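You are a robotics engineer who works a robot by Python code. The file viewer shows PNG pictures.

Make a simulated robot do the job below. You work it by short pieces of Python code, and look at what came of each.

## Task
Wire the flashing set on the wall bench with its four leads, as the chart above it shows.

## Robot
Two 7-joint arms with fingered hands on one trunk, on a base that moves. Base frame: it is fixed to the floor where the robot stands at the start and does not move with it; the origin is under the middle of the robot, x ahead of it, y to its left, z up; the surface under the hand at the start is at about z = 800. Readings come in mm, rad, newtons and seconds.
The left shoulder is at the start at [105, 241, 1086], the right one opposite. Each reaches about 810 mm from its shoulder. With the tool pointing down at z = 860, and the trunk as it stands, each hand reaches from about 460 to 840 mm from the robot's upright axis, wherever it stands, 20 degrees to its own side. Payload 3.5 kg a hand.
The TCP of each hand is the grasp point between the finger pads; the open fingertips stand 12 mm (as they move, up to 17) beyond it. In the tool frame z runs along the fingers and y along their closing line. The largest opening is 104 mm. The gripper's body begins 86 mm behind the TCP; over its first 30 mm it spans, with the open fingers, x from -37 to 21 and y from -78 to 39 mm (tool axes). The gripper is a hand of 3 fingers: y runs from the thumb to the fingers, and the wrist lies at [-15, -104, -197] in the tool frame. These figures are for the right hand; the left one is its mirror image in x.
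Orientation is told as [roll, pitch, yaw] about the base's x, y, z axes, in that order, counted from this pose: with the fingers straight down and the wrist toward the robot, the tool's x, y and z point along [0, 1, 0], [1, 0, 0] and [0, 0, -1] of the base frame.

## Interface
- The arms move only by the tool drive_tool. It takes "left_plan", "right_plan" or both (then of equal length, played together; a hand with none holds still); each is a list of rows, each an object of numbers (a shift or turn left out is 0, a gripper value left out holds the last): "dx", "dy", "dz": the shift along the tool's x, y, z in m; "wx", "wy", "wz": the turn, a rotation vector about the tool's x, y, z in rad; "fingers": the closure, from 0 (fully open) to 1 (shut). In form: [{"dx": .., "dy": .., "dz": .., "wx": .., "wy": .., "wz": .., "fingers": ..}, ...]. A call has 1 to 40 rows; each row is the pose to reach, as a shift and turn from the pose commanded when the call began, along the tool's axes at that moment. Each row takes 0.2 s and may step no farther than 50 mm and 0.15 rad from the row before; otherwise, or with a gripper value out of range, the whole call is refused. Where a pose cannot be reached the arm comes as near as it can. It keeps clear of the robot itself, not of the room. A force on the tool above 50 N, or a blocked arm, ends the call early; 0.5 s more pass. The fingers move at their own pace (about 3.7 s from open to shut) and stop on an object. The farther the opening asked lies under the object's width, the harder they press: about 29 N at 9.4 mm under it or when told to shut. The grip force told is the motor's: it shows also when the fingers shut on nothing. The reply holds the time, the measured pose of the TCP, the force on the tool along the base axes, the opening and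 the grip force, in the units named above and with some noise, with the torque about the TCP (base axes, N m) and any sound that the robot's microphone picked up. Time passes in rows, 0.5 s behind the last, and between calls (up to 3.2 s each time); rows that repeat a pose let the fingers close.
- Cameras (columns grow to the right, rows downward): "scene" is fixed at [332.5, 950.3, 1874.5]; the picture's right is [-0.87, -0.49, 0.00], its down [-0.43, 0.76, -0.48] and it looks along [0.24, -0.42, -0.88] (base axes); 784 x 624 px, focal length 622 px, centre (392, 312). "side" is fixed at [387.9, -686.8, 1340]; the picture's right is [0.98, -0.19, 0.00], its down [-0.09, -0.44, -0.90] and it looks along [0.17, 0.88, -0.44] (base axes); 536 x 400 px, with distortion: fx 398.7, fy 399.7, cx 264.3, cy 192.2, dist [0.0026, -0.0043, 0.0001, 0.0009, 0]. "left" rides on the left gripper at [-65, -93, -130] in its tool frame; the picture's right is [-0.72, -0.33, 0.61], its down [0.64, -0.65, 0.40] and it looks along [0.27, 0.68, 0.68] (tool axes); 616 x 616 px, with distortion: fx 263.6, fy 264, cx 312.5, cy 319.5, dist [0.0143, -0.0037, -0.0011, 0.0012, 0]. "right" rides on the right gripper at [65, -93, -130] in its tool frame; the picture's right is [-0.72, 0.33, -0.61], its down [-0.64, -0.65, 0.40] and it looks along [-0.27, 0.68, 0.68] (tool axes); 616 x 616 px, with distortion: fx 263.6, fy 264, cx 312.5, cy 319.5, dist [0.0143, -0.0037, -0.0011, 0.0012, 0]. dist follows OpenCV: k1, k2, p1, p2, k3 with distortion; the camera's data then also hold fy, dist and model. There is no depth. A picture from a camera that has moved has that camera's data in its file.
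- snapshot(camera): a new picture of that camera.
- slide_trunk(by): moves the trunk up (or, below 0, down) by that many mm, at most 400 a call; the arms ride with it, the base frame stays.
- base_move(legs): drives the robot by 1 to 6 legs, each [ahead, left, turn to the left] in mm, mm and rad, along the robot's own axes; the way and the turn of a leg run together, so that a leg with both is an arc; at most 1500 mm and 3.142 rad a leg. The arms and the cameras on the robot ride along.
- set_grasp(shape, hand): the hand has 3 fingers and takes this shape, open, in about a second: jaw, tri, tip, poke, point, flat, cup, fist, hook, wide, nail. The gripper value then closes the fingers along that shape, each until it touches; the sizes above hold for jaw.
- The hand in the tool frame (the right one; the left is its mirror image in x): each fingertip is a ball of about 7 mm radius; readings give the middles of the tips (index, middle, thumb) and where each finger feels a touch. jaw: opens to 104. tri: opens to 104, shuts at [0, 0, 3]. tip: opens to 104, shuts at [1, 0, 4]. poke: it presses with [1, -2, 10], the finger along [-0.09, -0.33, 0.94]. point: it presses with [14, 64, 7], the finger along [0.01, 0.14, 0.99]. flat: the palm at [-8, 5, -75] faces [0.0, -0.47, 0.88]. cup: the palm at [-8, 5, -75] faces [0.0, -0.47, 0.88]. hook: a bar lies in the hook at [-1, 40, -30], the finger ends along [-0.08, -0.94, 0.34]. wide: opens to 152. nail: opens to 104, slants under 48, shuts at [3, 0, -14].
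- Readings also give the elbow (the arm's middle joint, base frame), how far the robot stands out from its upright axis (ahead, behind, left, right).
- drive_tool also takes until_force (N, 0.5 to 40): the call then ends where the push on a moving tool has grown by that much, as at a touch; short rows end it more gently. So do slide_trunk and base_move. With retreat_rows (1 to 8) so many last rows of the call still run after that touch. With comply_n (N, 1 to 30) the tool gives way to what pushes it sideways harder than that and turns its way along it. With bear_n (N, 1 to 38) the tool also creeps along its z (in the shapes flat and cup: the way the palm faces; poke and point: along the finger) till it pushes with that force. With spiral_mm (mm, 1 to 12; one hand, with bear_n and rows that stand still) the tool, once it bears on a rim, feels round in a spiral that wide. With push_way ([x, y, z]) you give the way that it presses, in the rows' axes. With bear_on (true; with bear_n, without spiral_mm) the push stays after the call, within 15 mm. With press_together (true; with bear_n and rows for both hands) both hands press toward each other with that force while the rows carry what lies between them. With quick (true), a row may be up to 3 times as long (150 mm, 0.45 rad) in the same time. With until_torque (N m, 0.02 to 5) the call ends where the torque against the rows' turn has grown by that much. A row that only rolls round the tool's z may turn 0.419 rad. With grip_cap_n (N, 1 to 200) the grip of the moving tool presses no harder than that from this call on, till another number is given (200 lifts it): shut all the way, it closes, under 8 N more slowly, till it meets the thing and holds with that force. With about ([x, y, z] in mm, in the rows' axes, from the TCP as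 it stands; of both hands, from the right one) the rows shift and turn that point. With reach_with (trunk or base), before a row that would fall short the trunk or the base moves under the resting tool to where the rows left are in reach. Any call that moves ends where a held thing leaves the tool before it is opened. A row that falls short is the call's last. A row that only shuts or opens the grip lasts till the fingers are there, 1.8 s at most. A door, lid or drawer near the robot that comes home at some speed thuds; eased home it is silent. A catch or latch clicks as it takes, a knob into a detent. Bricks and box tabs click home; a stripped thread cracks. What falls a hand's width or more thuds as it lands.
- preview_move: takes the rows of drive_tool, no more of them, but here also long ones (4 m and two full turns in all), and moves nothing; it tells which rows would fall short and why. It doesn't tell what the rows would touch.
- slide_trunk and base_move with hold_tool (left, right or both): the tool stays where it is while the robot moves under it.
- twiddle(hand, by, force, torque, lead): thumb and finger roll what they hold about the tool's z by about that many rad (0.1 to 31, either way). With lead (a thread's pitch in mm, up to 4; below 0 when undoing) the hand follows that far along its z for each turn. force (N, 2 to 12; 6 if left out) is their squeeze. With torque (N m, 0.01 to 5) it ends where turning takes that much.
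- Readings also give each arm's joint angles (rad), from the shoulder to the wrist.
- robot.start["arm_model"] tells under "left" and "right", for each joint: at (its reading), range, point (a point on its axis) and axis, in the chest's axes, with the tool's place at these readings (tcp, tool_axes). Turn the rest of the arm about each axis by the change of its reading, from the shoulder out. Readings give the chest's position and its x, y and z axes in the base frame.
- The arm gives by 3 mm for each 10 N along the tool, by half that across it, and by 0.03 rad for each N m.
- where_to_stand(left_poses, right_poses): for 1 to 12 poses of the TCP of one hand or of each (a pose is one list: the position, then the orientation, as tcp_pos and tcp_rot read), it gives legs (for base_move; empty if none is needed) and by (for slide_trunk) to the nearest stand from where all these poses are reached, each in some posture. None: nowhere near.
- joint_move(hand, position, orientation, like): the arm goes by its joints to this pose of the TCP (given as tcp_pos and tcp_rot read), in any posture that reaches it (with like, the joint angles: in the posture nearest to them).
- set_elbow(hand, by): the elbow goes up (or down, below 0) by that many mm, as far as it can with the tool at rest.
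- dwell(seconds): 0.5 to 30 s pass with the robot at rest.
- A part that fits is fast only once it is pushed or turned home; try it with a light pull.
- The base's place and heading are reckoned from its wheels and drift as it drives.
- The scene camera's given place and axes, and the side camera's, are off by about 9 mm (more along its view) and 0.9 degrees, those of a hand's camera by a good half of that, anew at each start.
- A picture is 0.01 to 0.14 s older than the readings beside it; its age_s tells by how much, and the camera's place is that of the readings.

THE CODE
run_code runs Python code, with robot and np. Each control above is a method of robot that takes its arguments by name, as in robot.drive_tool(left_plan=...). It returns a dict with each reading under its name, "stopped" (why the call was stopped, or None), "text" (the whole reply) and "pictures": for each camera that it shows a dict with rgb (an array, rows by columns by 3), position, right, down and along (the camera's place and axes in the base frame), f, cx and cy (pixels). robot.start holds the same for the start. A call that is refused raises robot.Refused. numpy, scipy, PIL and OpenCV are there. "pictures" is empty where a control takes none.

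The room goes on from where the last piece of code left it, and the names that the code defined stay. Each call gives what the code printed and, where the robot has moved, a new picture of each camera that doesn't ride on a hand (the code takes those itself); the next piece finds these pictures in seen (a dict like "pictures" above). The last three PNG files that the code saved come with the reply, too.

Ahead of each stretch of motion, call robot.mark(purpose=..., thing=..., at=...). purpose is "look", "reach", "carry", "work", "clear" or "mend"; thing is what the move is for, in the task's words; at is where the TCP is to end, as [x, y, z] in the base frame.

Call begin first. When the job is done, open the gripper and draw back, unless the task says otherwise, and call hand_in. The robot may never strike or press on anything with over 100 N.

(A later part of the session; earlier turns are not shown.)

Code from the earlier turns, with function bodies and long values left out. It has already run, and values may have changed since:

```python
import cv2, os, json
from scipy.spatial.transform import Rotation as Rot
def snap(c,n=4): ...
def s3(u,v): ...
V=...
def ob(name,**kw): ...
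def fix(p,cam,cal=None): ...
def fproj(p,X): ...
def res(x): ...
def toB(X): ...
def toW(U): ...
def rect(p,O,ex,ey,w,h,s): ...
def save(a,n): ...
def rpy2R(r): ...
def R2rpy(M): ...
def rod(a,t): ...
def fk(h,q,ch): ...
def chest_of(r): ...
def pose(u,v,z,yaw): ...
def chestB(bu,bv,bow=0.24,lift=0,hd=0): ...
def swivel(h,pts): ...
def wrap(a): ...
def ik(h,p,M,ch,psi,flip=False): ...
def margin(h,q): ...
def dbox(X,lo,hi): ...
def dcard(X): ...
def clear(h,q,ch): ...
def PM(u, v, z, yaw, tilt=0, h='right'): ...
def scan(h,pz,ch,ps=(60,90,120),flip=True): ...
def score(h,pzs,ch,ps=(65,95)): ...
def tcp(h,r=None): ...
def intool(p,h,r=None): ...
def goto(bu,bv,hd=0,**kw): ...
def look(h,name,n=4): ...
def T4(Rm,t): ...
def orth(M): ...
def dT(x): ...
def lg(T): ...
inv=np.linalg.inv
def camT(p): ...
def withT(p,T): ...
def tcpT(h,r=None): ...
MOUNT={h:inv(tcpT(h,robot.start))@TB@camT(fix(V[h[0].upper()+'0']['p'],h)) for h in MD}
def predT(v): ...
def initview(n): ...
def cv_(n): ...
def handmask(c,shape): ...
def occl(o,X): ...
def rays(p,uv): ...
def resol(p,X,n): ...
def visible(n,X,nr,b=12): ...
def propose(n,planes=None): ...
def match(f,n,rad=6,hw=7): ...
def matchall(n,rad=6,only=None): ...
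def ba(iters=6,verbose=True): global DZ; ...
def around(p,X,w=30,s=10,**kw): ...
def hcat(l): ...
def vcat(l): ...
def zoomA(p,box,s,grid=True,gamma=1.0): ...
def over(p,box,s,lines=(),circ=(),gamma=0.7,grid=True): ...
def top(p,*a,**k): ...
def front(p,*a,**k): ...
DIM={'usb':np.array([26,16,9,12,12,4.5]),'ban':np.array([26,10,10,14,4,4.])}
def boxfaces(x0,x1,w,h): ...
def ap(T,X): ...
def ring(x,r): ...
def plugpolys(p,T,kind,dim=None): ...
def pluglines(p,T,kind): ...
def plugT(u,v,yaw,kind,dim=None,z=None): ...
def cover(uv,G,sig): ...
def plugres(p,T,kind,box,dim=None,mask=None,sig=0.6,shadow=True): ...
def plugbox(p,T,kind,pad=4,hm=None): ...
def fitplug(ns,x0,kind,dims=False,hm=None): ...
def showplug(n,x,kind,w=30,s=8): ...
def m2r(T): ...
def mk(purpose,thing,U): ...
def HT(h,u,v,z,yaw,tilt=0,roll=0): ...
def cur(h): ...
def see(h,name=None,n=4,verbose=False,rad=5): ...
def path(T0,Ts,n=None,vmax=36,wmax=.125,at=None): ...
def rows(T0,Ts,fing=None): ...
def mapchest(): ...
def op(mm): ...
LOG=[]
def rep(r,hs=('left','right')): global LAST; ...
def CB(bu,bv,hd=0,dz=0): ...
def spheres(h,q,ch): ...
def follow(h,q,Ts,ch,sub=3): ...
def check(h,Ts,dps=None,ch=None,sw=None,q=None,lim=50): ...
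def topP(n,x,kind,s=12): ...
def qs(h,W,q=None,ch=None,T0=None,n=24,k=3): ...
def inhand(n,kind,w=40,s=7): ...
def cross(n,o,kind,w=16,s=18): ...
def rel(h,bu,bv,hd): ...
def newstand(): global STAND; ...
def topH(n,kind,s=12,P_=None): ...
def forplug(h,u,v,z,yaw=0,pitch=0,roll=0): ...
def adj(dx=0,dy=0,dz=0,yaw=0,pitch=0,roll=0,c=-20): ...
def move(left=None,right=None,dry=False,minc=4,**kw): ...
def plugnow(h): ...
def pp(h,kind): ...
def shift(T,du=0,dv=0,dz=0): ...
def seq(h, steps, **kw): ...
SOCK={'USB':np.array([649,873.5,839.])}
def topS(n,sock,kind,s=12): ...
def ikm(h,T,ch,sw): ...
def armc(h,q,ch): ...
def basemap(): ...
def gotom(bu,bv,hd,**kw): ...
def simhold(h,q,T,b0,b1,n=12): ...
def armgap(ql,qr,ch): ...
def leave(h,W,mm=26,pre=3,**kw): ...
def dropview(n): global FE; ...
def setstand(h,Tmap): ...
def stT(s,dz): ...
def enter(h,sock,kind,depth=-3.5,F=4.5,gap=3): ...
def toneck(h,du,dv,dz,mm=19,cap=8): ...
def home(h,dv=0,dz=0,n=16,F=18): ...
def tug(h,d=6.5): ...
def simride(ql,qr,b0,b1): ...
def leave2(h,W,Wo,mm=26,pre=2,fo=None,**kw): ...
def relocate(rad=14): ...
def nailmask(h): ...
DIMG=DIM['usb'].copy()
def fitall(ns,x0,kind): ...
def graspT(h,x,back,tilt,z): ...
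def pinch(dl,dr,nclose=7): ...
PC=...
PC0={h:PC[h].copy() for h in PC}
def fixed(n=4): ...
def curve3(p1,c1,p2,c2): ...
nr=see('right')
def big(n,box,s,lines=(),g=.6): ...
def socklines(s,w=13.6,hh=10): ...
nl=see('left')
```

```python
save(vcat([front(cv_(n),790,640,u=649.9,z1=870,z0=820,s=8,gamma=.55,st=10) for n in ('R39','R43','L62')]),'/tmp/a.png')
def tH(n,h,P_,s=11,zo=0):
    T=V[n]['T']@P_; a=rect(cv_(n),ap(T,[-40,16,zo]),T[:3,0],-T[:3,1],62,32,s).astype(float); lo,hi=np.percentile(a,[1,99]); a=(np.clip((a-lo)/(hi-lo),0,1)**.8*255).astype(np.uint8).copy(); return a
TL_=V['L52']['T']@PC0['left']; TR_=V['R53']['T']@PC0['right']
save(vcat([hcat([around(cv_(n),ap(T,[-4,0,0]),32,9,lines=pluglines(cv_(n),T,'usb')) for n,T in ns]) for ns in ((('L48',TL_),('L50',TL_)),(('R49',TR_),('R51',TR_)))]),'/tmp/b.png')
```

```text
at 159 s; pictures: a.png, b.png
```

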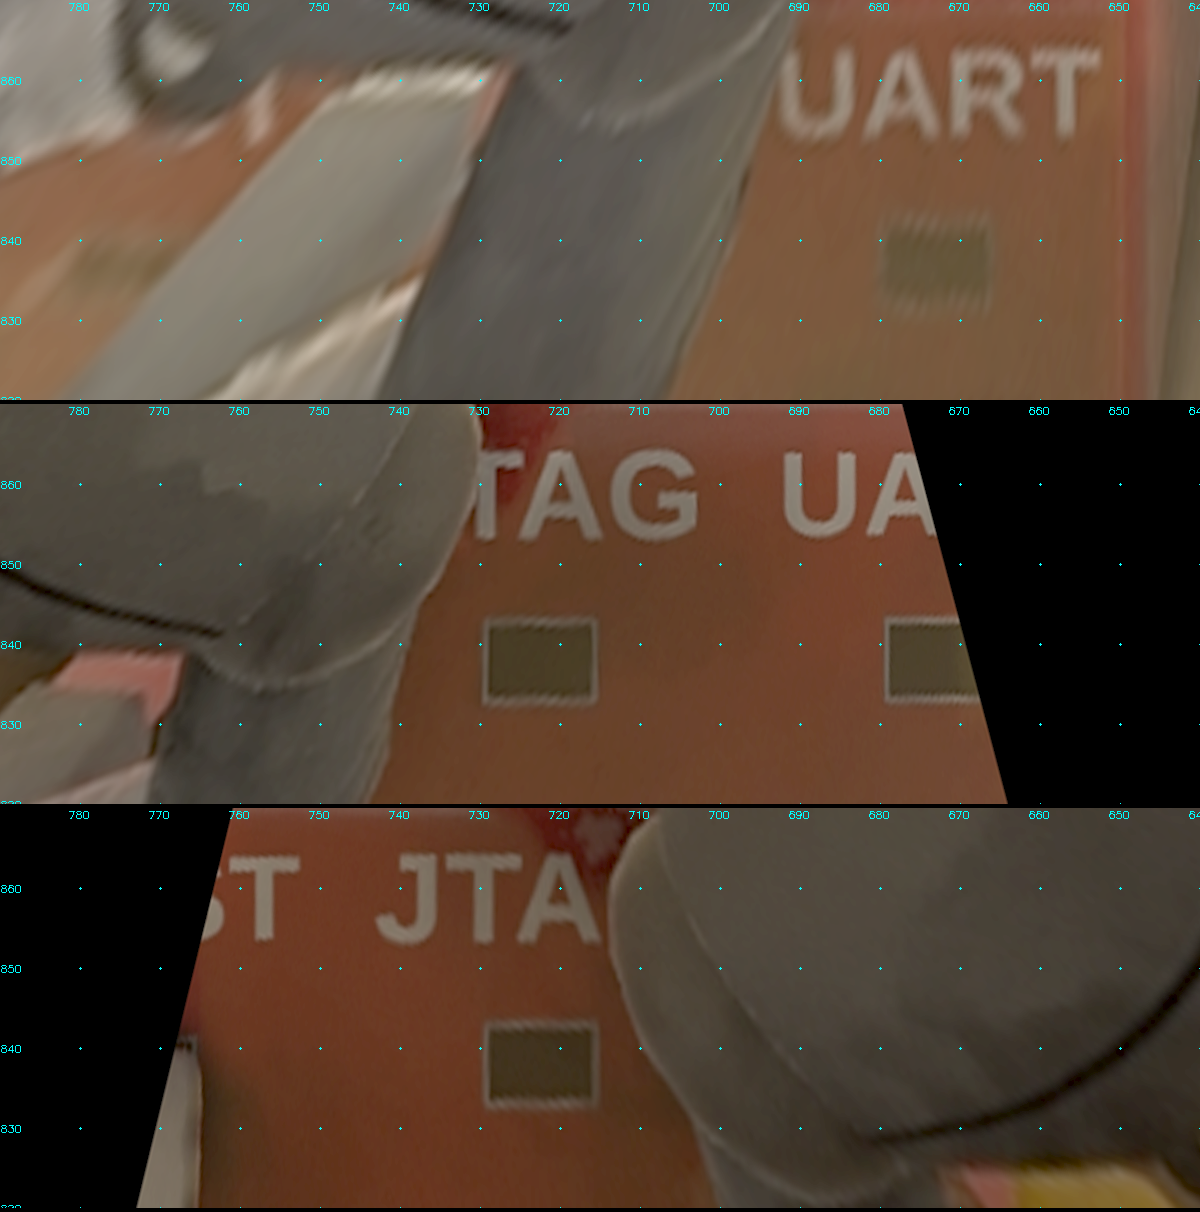

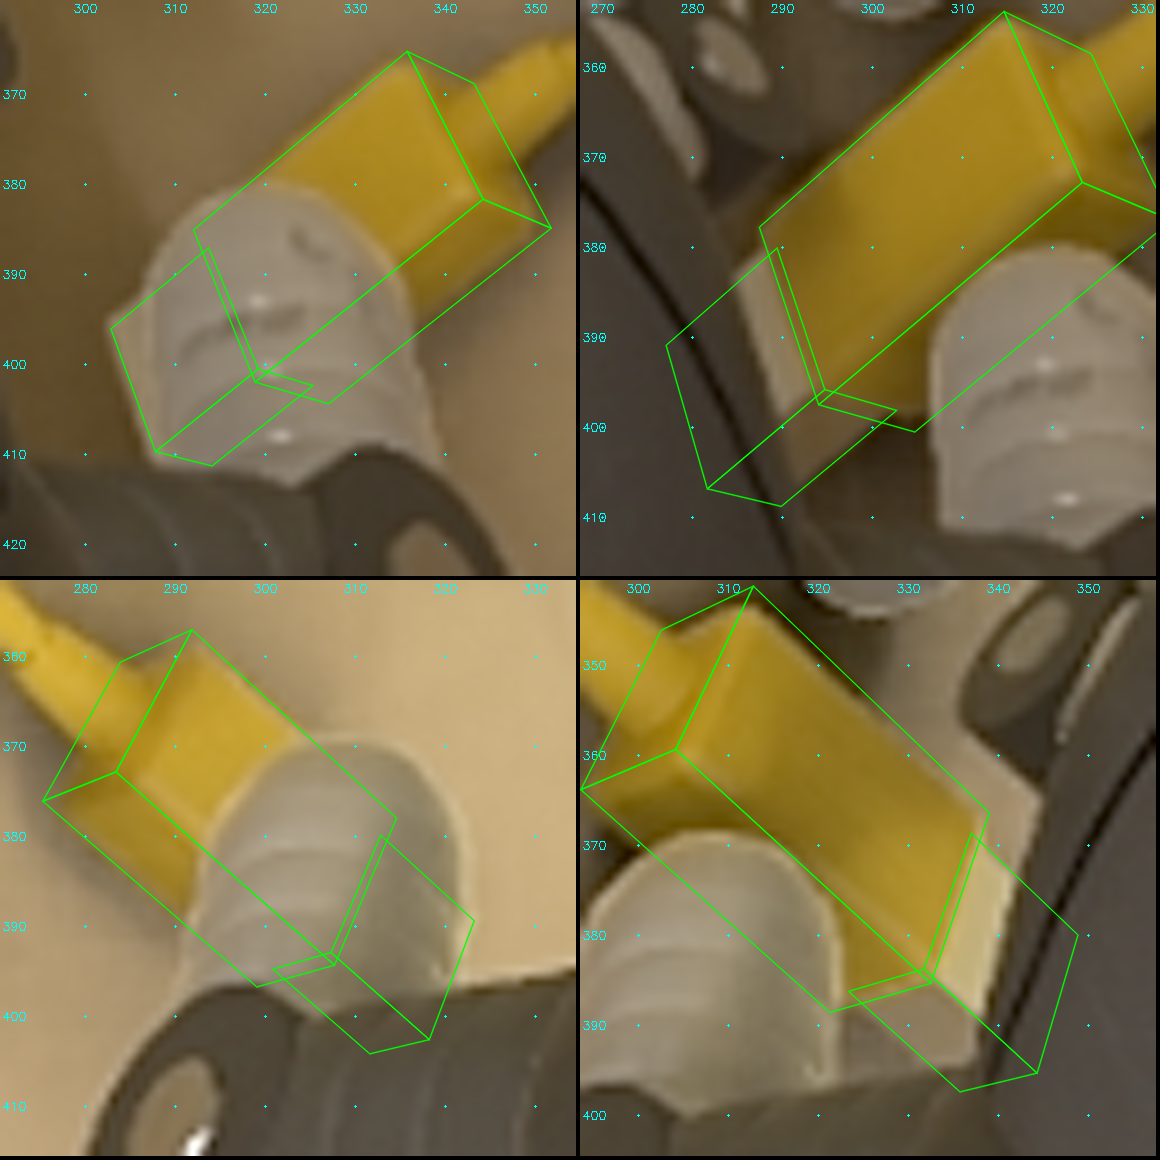

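```python
for n in ['L24','L26','L28','L29','L31','L33','L34','L35','L36','R41','R42','R43','R44','R45','L58','L60','L62']:
    h=V[n]['cam']; T=V[n]['T']@inv(MOUNT[h]); print(n,V[n]['r']['time'],T[:3,3],np.degrees(R2rpy(T[:3,:3])).round(1),toB(V[n]['r'][h+'_contact_force']).round(1),V[n]['r'][h+'_touch'] if h+'_touch' in V[n]['r'] else None)
V[nl]['p']['rgb']=snap('left',24)['rgb']; nr=see('right',n=24)
TP=plugnow('left')
save(hcat([big(nl,(270,335,345,415),9,socklines(SOCK['UART'])+list(pluglines(cv_(nl),TP,'usb'))),big(nr,(230,195,310,275),9,socklines(SOCK['UART']))]),'/tmp/b.png')
```

```text
L24 63.1 [616.83 870.35 829.21] [  5.1   0.1 -90.5] [ 0.5 -0.3 -0.1] [[-1.8, 7.6, -9.2], None, [-2.4, -8.6, -11.1]]
L26 64.6 [616.84 870.48 829.25] [  5.    0.2 -90.5] [ 0.6 -0.5 -0.6] [[-2.4, 6.4, -10.3], None, [-3.0, -9.9, -13.3]]
L28 68.0 [627.49 871.19 829.7 ] [  7.5   0.1 -92.6] [-0.3 -0.1 -0.2] [[-1.7, 5.3, -10.6], None, [-2.9, -10.6, -12.0]]
L29 70.3 [629.69 870.39 829.74] [  7.1   0.2 -92.9] [-1.8  1.7  0.6] [[-2.3, 7.1, -11.0], None, [-1.2, -9.2, -11.1]]
L31 72.7 [635.73 870.07 829.3 ] [  6.9   0.1 -93. ] [-7.7  1.   0.5] [[-3.9, 6.7, -10.6], [18.6, 24.2, -29.8], [-2.6, -8.6, -10.6]]
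L33 74.4 [615.75 869.24 829.89] [  7.1   0.2 -92.9] [ 0.2 -0.3  0. ] None
L34 76.1 [614.71 872.7  828.39] [  7.1   0.1 -92.9] [ 1.6 -0.5 -0.6] [[-3.1, 0.1, -13.1], None, [-2.4, -5.2, -14.1]]
L35 83.5 [623.6  870.17 827.42] [  7.1   0.1 -92.9] [-4.4 -1.6  0. ] [[-3.0, 0.8, -11.9], None, [-3.1, -6.2, -13.5]]
L36 88.1 [622.33 869.22 828.37] [  7.2   0.1 -92.9] [1.6 0.6 0.6] [[-4.4, -0.3, -12.5], None, [-3.2, -5.3, -12.8]]
R41 111.0 [616.71 775.35 830.93] [-6.2 -0.3 88.7] [-0.3  0.3  0.2] [[0.1, 6.8, -10.2], None, [1.0, -9.0, -11.5]]
R42 114.0 [626.71 775.58 828.54] [-6.   0.  88.7] [-1.   0.9 -0.2] [[0.8, 7.2, -11.4], None, [1.4, -9.1, -11.0]]
R43 115.7 [630.1  775.3  829.31] [-5.9  0.1 88.7] [-6.   0.9 -0.4] [[1.3, 7.1, -10.3], None, [2.1, -8.7, -10.7]]
R44 118.2 [614.2  774.48 826.69] [-6.   0.1 88.6] [ 0.6  0.3 -0.6] [[2.7, -1.4, -11.6], None, [2.0, -5.6, -12.8]]
R45 123.3 [620.37 777.27 825.05] [-5.7 -0.1 88.9] [ 3.1 -0.2  0. ] [[3.1, -1.1, -12.2], None, [2.6, -6.7, -13.7]]
L58 155.1 [613.16 666.87 825.62] [  1.   -0.4 -93.7] [ 0.4  0.6 -0.2] [[-1.1, 5.8, -10.3], None, [-1.0, -9.8, -10.4]]
L60 157.0 [620.56 668.26 826.74] [  0.8   0.1 -93.3] [-1.5  0.2 -0.2] [[-1.6, 6.0, -11.4], None, [-1.3, -8.7, -12.4]]
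L62 159.1 [620.42 669.77 827.74] [  0.6  -0.6 -91.4] [-1.5 -0.8 -1.1] [[-0.6, 5.7, -10.0], None, [-0.1, -9.1, -11.0]]
R63 matched 103 new 0 kin [ 0.3  0.5  0.1 -0.   0.5 -0.1] tcp [638.96 409.73 999.91] [-4.   0.1 74. ]
at 159 s; pictures: b.png
```

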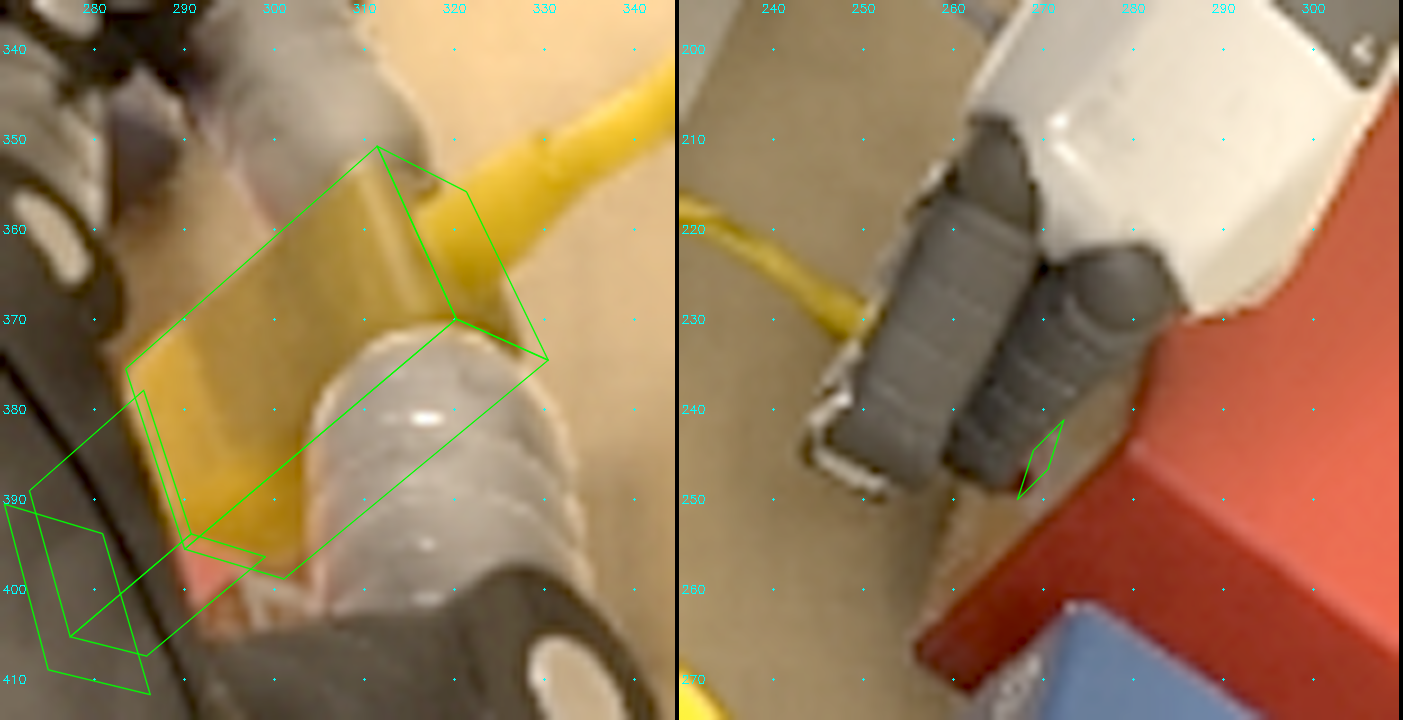

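```python
r=seq('left',[(-1.5,0,-.7),(-1.5,.2,-1.7),(-1,.2,-1.7)]+[(1.1*i,.2,-1.7) for i in range(0,12)],until_force=4.5); pp('left','usb')
nl=see('left',n=8); pp('left','usb')
save(hcat([topH(nl,'usb'),topS(nl,'UART','usb')]),'/tmp/b.png')
```

```text
t 161.2 stopped: stopped in row 8 (left hand): the force on the tool changed by as much as was asked; the commanded pose now lies on the row's line, as far along as the tool got | base [180.73 591.99] -6.0 chest [ 203.  581. 1362.] ['left_touch: [[-1.0, 5.3, -10.3], -, [-1.0, -8.3, -10.8]]', 'right_touch: [[2.7, 5.4, -10.5], -, [3.2, -8.8, -12.5]]', "stopped in row 8 (left hand): the force on the tool changed by as much as was asked; the commanded pose now lies on the row's line, as far along as the tool got"]
  left [620.  670.9 826. ] rpy [  0.4  -0.6 -91.5] F [-0.1 -0.1 -0.2] M [ 0.02 -0.    0.03] w 8.4 g 10.2 tips [-3.9, 10.9, -12.6] [-2.3, -14.2, -15.5]
     q [ 1.06  0.55 -1.9   1.17  2.24 -0.48 -1.45] m0.62 sw 73 elb [ 493.  923. 1212.] {'card': (18, 'fore'), 'side': (49, 'elbow'), 'box': (13, 'palm')}
  shoulder [634.88 673.25 837.69] tip [646.88 673.23 837.68] rpy [-0.3  0.1 -0.1]
L64 matched 31 new 0 kin [-0.2  0.1  1.   0.1  0.5 -0.4] tcp [620.42 670.13 825.41] [  0.4  -0.6 -91.5]
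  shoulder [635.35 672.45 837.07] tip [647.35 672.42 837.05] rpy [-0.3  0.1 -0.1]
at 161 s; pictures: scene, side, b.png
```

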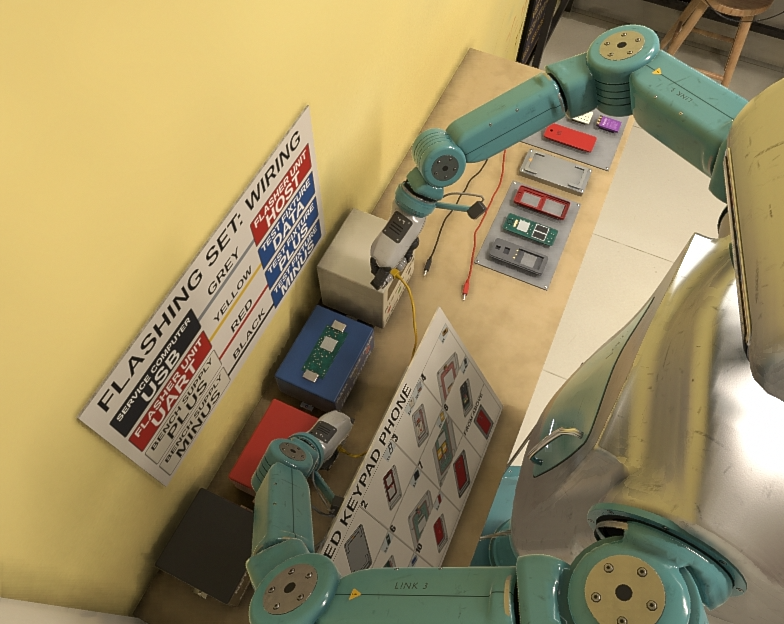

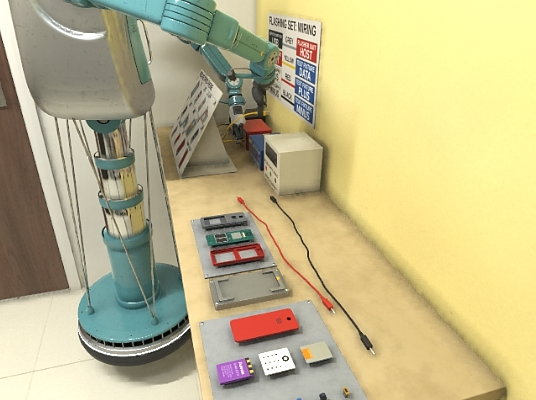

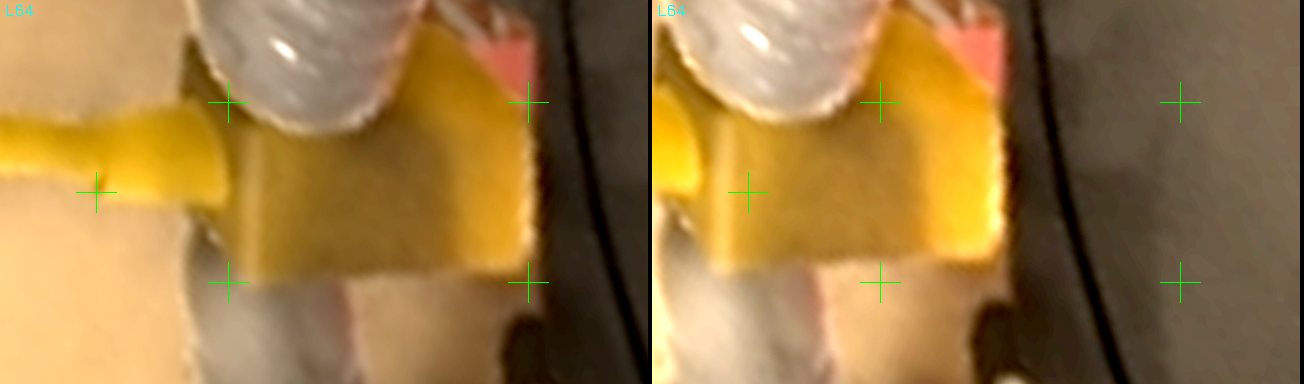

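```python
V[nl]['p']['rgb']=snap('left',32)['rgb']
def tI(n,h,s=12,g=.8):
    T=V[n]['T']@PC0[h]; a=rect(cv_(n),ap(T,[-44,18,5]),T[:3,0],-T[:3,1],50,30,s).astype(float); lo,hi=np.percentile(a,[1,99.5]); a=(np.clip((a-lo)/(hi-lo),0,1)**g*255).astype(np.uint8).copy()
    for xx in range(-40,6,5):
        for yy in range(-10,18,5): cv2.circle(a,(int((xx+44)*s),int((18-yy)*s)),1,(0,80,255),-1)
    cv2.putText(a,n,(5,15),0,.5,(0,255,255),1); return a
save(vcat([hcat([tI(a,'left'),tI(b,'left')]) for a,b in (('L52','L56'),('L58','L60'),('L62','L64'))]),'/tmp/b.png')
print((MOUNT['left']@PC0['left']).round(3))
for n in ('L52','L54','L56','L58','L60','L62','L64'): print(n,V[n]['r']['left_fingertips'],V[n]['r']['left_touch'],V[n]['r']['left_width'])
```

```text
[[  1.    -0.02   0.02  15.64]
 [ -0.02  -1.     0.    -2.4 ]
 [  0.02  -0.    -1.   -11.5 ]
 [  0.     0.     0.     1.  ]]
L52 [[-3.4, 10.9, -14.0], [8.6, -3.1, -58.7], [-3.2, -14.8, -14.7]] [[-2.1, 7.8, -9.7], None, [-2.0, -9.4, -11.9]] 10.0
L54 [[-3.9, 10.9, -12.6], [8.8, -1.8, -58.3], [-2.7, -13.6, -14.8]] [[-2.8, 5.5, -9.6], None, [-0.5, -9.3, -10.7]] 9.0
L56 [[-3.9, 10.9, -12.6], [8.8, -1.8, -58.3], [-4.4, -14.9, -14.3]] [[-3.1, 6.7, -10.8], None, [-2.2, -8.3, -11.7]] 9.0
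L58 [[-3.9, 10.9, -12.6], [8.8, -1.8, -58.3], [-2.3, -14.2, -15.5]] [[-1.1, 5.8, -10.3], None, [-1.0, -9.8, -10.4]] 8.5
L60 [[-3.9, 10.9, -12.6], [8.8, -1.8, -58.3], [-2.3, -14.2, -15.5]] [[-1.6, 6.0, -11.4], None, [-1.3, -8.7, -12.4]] 8.5
L62 [[-3.9, 10.9, -12.6], [8.8, -1.8, -58.3], [-2.3, -14.2, -15.5]] [[-0.6, 5.7, -10.0], None, [-0.1, -9.1, -11.0]] 8.4
L64 [[-3.9, 10.9, -12.6], [8.8, -1.8, -58.3], [-2.3, -14.2, -15.5]] [[-1.0, 5.3, -10.3], None, [-1.0, -8.3, -10.8]] 8.4
at 161 s; pictures: b.png
```

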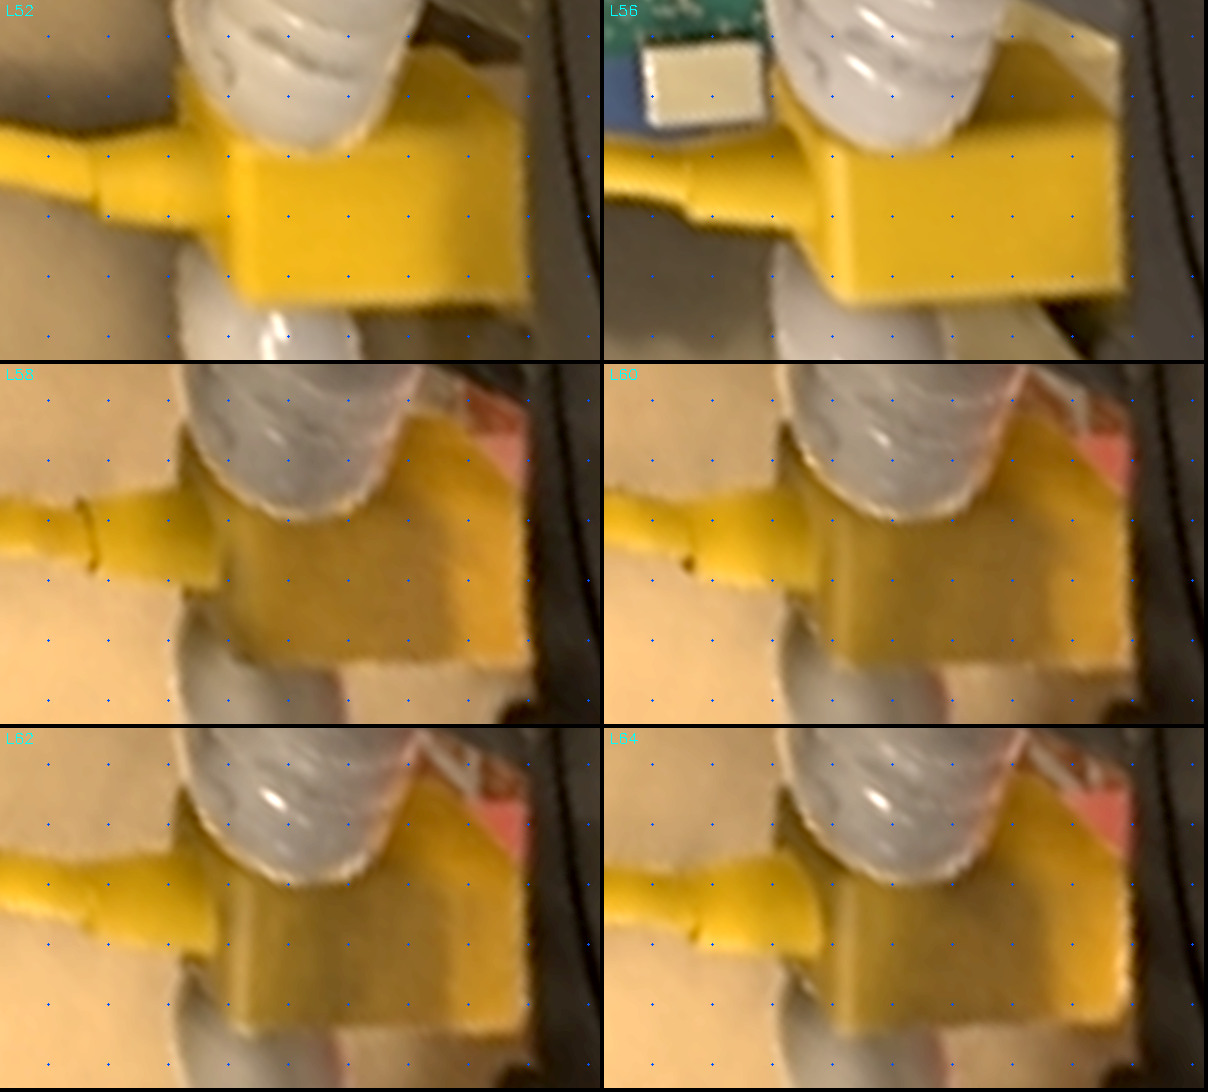

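```python
from scipy.ndimage import gaussian_filter, gaussian_filter1d
def rimg(n,h,s=10):
    T=V[n]['T']@PC0[h]; p=cv_(n); p=dict(p,rgb=p['rgb'].astype(np.float32)); return rect(p,ap(T,[-44,18,5]),T[:3,0],-T[:3,1],54,36,s)
def pk(y):
    i=int(np.clip(np.argmax(y),1,len(y)-2)); return i+.5*(y[i-1]-y[i+1])/(y[i-1]-2*y[i]+y[i+1]+1e-9)
def edges(n,h='left',s=10):
    a=rimg(n,h,s); X=lambda x:int((x+44)*s); Y=lambda y:int((18-y)*s)
    c=a[...,2]/(a[...,0]+a[...,1]+1)
    xs=np.arange(-22,-3,.5); ys=[]
    for x in xs:
        pr=gaussian_filter1d(c[Y(-4):Y(-10.5),X(x-.5):X(x+.5)].mean(1),3); lo,hi=pr[:10].mean(),pr[-10:].mean(); k=np.argmax(pr>(lo+hi)/2); ys.append(-4-k/s)
    f=np.polyfit(xs,ys,1)
    g=a.sum(2); yy=np.arange(-5.5,3.6,.5); xr=[];xe=[]
    for y in yy:
        pr=gaussian_filter1d(g[Y(y+.5):Y(y-.5),X(-28):X(-20)].mean(0),4,order=2); xr.append(-26+pk(-pr[20:60])/s)
    e=np.polyfit(yy,xr,1)
    print(n,'far edge slope %.1f y@-20 %.2f sd %.2f | rear ridge yaw %.1f x %.2f sd %.2f'%(np.degrees(f[0]),np.polyval(f,-20),np.std(ys-np.polyval(f,xs)),-np.degrees(e[0]),e[1],np.std(xr-np.polyval(e,yy))))
for n in ('L52','L54','L56','L58','L60','L62','L64'): edges(n)
nr=see('right',n=32)
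TP=plugnow('left')
save(hcat([big('R59',(238,222,278,256),16,list(pluglines(cv_('R59'),V['L58']['T']@PC0['left'],'usb'))[1:],g=1),big(nr,(243,225,283,259),16,socklines(SOCK['UART']),g=1)]),'/tmp/b.png')
save(big(nl,(270,335,345,415),14),'/tmp/a.png')
```

```text
L52 far edge slope 2.1 y@-20 -8.08 sd 0.88 | rear ridge yaw 0.6 x -23.76 sd 0.23
L54 far edge slope 0.2 y@-20 -7.45 sd 0.15 | rear ridge yaw -8.7 x -23.72 sd 0.60
L56 far edge slope 7.1 y@-20 -8.15 sd 1.01 | rear ridge yaw 3.1 x -24.28 sd 0.02
L58 far edge slope 2.3 y@-20 -7.33 sd 0.22 | rear ridge yaw -10.5 x -24.79 sd 1.46
L60 far edge slope 3.8 y@-20 -7.44 sd 0.14 | rear ridge yaw -1.4 x -24.08 sd 0.03
L62 far edge slope 3.8 y@-20 -7.40 sd 0.11 | rear ridge yaw -2.4 x -23.82 sd 0.05
L64 far edge slope 1.4 y@-20 -7.06 sd 0.44 | rear ridge yaw -1.3 x -23.79 sd 0.05
R65 matched 102 new 1 kin [ 0.2  0.4  0.1  0.   0.4 -0.1] tcp [638.97 409.62 999.86] [-4.   0.1 74. ]
at 161 s; pictures: b.png, a.png
```

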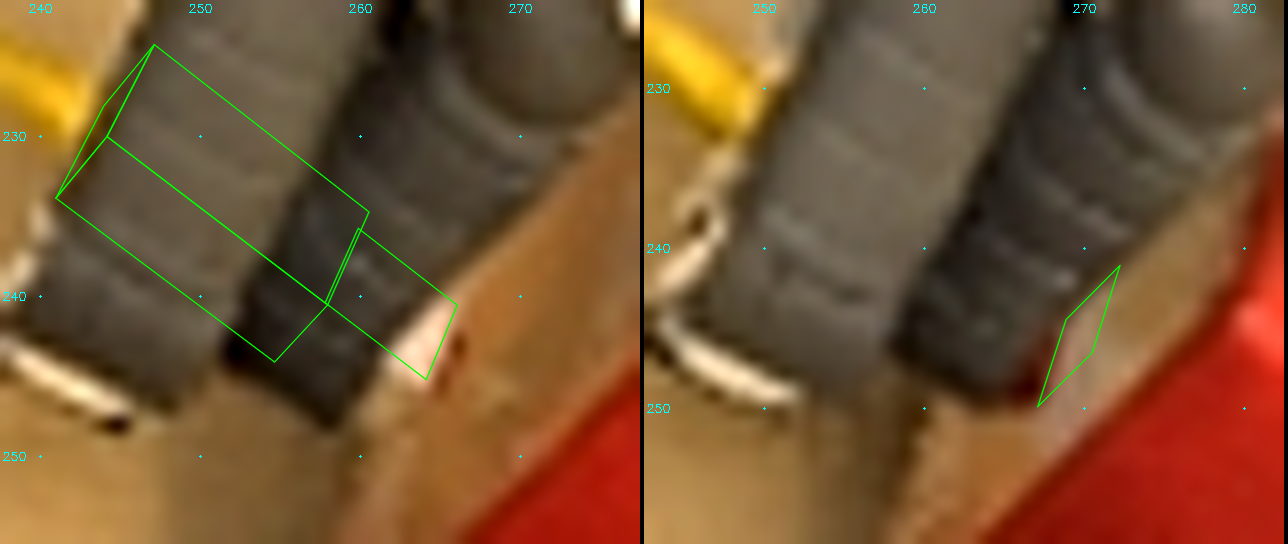

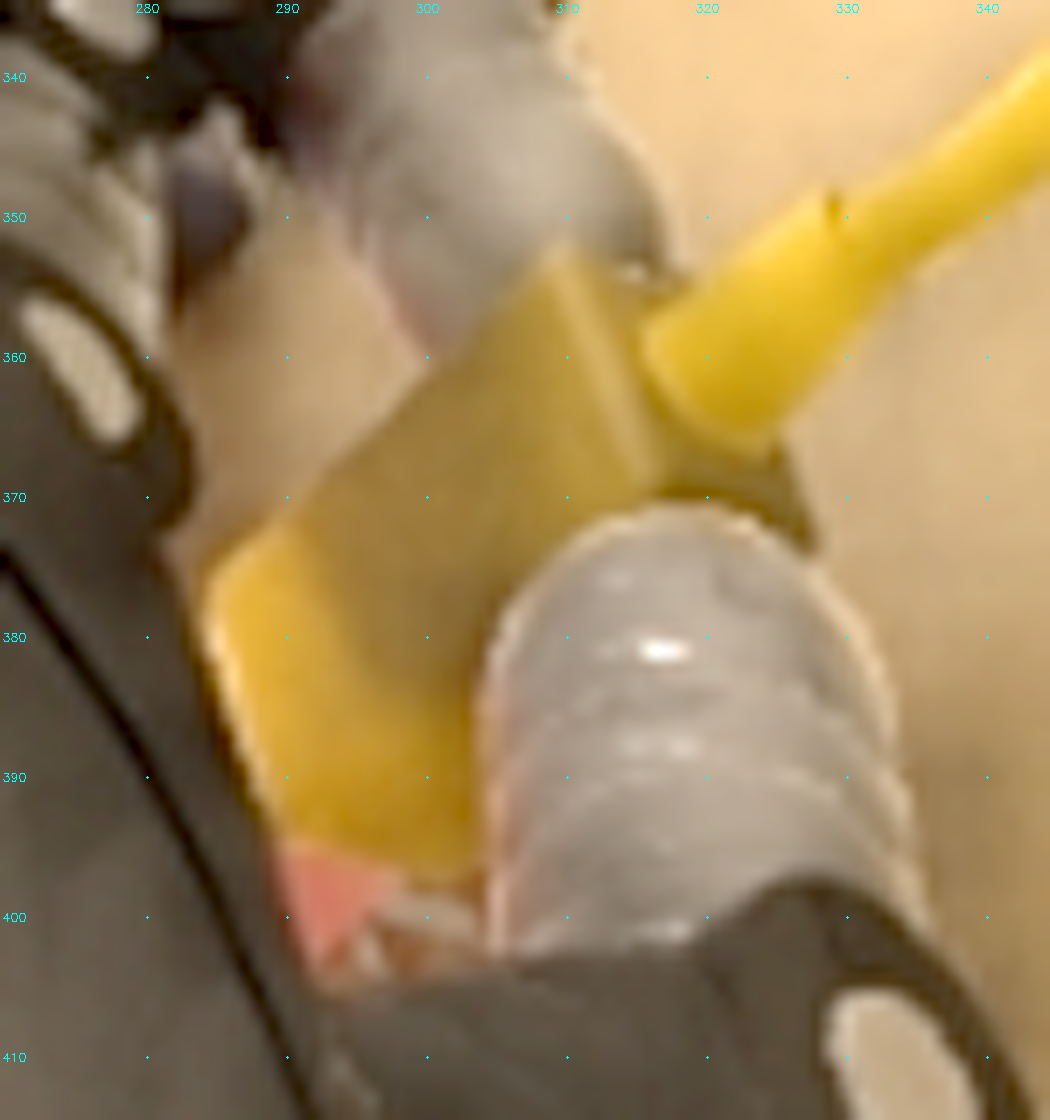

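```python
PC['left']=PC0['left']@adj(0,0,-0.3,yaw=-1.2,pitch=4.5,c=-19); pp('left','usb')
SOCK['UART']=np.array([649.9,672.4,838.1])
def fortip(h,kind,u,v,z,yaw=0,pitch=0): return T4(Rot.from_euler('xyz',[0,pitch,yaw],degrees=True).as_matrix(),[u,v,z])@T4(np.eye(3),[-DIM[kind][3],0,0])@inv(MOUNT[h]@PC[h])
T1=fortip('left','usb',644,672.5,838.2,pitch=2.5)
r=move(left=[shift(cur('left'),-2.5),T1],n=3,hold=1)
nl=see('left',n=24); nr=see('right',n=32); pp('left','usb'); edges(nl)
save(vcat([hcat([topH(nl,'usb'),topS(nl,'UART','usb')]),hcat([big(nr,(243,225,283,259),16,g=1),big(nr,(243,225,283,259),16,socklines(SOCK['UART'])+list(pluglines(cv_(nr),plugnow('left'),'usb')),g=1)])]),'/tmp/b.png')
```

```text
shoulder [635.96 671.84 835.19] tip [647.9  671.5  834.13] rpy [-0.4  5.1 -1.7]
t 162.7 stopped: None | base [180.63 592.  ] -6.0 chest [ 203.  581. 1362.] ['left_touch: [[-1.1, 5.8, -9.8], -, [-0.9, -8.9, -11.5]]', 'right_touch: [[1.7, 5.9, -11.6], -, [2.7, -9.1, -12.9]]']
  left [615.8 672.4 827.6] rpy [  2.9   0.  -89.8] F [ 0.5 -0.1 -0.3] M [ 0.01 -0.06  0.03] w 8.4 g 10.0 tips [-3.9, 10.9, -12.6] [-2.3, -14.2, -15.5]
     q [ 1.1   0.58 -1.98  1.28  2.17 -0.35 -1.34] m0.58 sw 70 elb [ 495.  931. 1222.] {'card': (14, 'fore'), 'side': (39, 'elbow'), 'box': (21, 'palm')}
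L66 matched 38 new 1 kin [-1.  -1.   0.6  0.1 -1.6  0.7] tcp [616.19 670.82 828.38] [  3.   -0.  -89.8]
R67 matched 102 new 0 kin [ 0.   0.2 -0.  -0.6  0.5 -1.5] tcp [638.92 409.49 999.85] [-4.   0.1 74. ]
  shoulder [631.22 672.84 838.96] tip [643.21 672.87 838.44] rpy [0.2 2.5 0.1]
L66 far edge slope 6.1 y@-20 -7.40 sd 0.13 | rear ridge yaw -0.4 x -23.91 sd 0.59
at 163 s; pictures: scene, side, b.png
```

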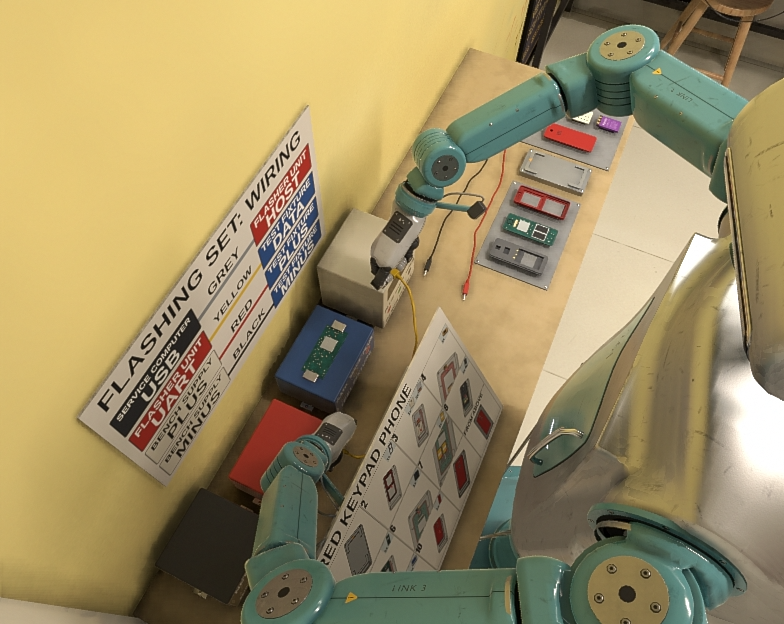

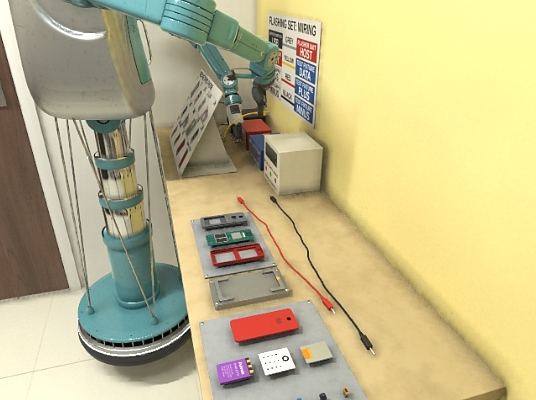

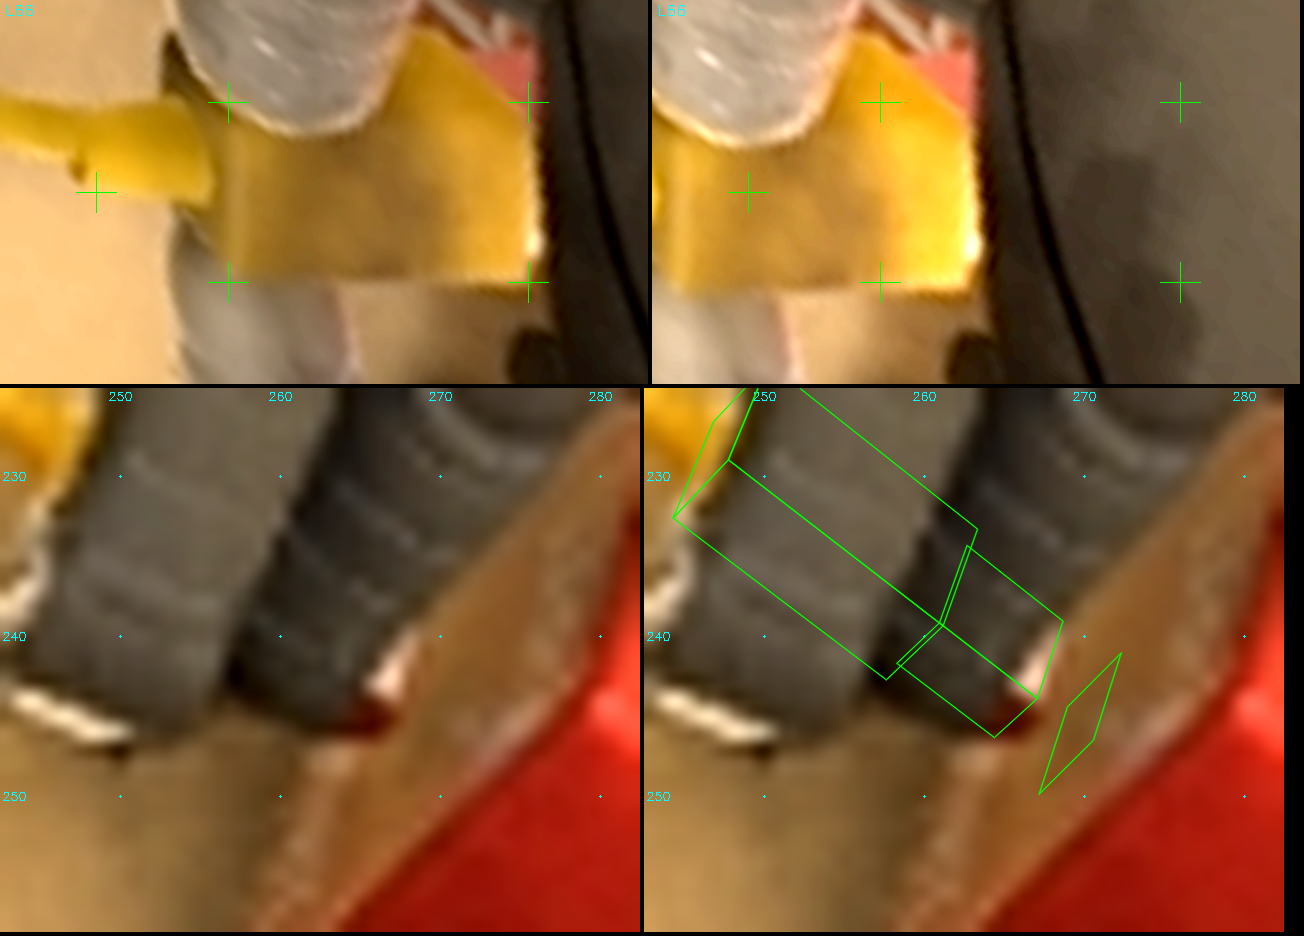

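```python
r=seq('left',[(2,0,0),(4,0,0)]+[(4+1.1*i,0,-0.2*max(0,i-4)) for i in range(1,12)],until_force=5); pp('left','usb')
nl=see('left',n=12); pp('left','usb')
save(hcat([topH(nl,'usb'),topS(nl,'UART','usb')]),'/tmp/b.png')
```

```text
t 165.4 stopped: stopped in row 11 (left hand): the force on the tool changed by as much as was asked; the commanded pose now lies on the row's line, as far along as the tool got | base [180.63 592.  ] -6.0 chest [ 203.  581. 1362.] ['left_touch: [[-0.6, 5.5, -10.7], -, [-1.2, -8.9, -10.7]]', 'right_touch: [[2.4, 6.1, -11.8], -, [2.8, -8.7, -12.7]]', "stopped in row 11 (left hand): the force on the tool changed by as much as was asked; the commanded pose now lies on the row's line, as far along as the tool got"]
  left [626.3 671.2 827. ] rpy [  3.1  -0.  -89.8] F [-1.1  0.   0.3] M [-0.03  0.01  0.  ] w 8.4 g 10.0 tips [-3.9, 10.9, -12.6] [-2.3, -14.2, -15.5]
     q [ 1.08  0.56 -1.94  1.22  2.18 -0.39 -1.37] m0.63 sw 72 elb [ 494.  927. 1218.] {'card': (18, 'fore'), 'side': (44, 'elbow'), 'box': (14, 'palm')}
  shoulder [641.35 673.25 837.59] tip [653.34 673.26 837.1 ] rpy [0.2 2.4 0.1]
L68 matched 33 new 1 kin [-0.4 -0.6 -0.2 -0.3 -0.5 -0.8] tcp [626.2  670.85 827.57] [  3.1  -0.  -89.8]
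  shoulder [641.21 672.88 838.21] tip [653.2  672.91 837.71] rpy [0.2 2.4 0.1]
at 165 s; pictures: scene, side, b.png
```

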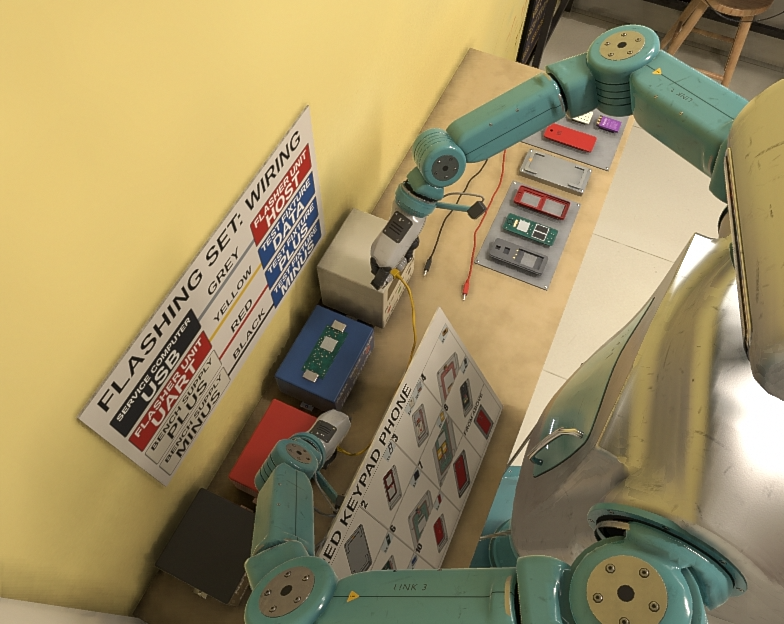

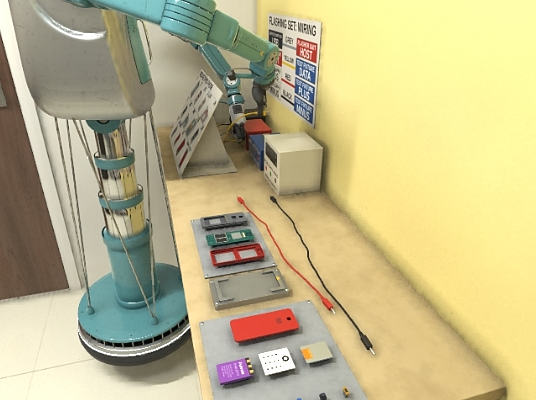

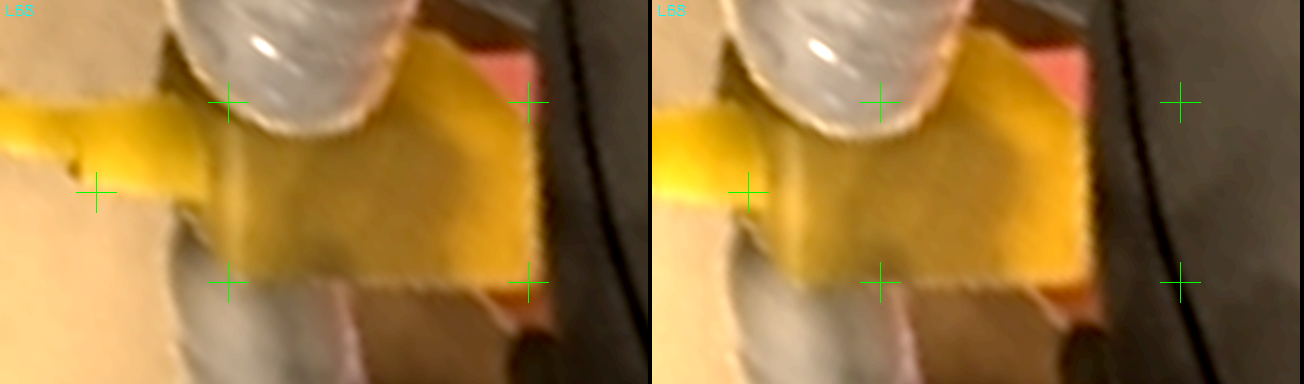

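```python
r=seq('left',[(1.2*i,0,0) for i in range(1,7)],until_force=8); pp('left','usb')
nl=see('left',n=12); pp('left','usb')
save(hcat([topH(nl,'usb'),topS(nl,'UART','usb')]),'/tmp/b.png')
```

```text
t 167.0 stopped: None | base [180.63 592.  ] -6.0 chest [ 202.  581. 1363.] ['left_touch: [[-0.3, 6.2, -10.7], -, [-1.6, -9.0, -11.9]]', 'right_touch: [[2.2, 6.1, -11.1], -, [2.2, -9.1, -10.5]]']
  left [629.1 671.5 827.7] rpy [  2.9   0.  -90.1] F [-6.3 -1.7  0.3] M [-0.01 -0.11 -0.02] w 8.4 g 9.9 tips [-3.9, 10.9, -12.6] [-4.7, -13.3, -15.3]
     q [ 1.07  0.55 -1.92  1.2   2.19 -0.42 -1.39] m0.65 sw 73 elb [ 494.  925. 1216.] {'card': (20, 'fore'), 'side': (47, 'elbow'), 'box': (12, 'palm')}
  shoulder [644.21 673.46 838.26] tip [656.2  673.42 837.72] rpy [ 0.3  2.6 -0.2]
L69 matched 32 new 1 kin [-0.3 -0.1  0.3 -0.3 -0.8 -1.3] tcp [629.42 671.18 827.77] [  2.9  -0.  -90. ]
  shoulder [644.49 673.14 838.36] tip [656.48 673.11 837.82] rpy [ 0.2  2.6 -0.1]
at 167 s; pictures: scene, side, b.png
```

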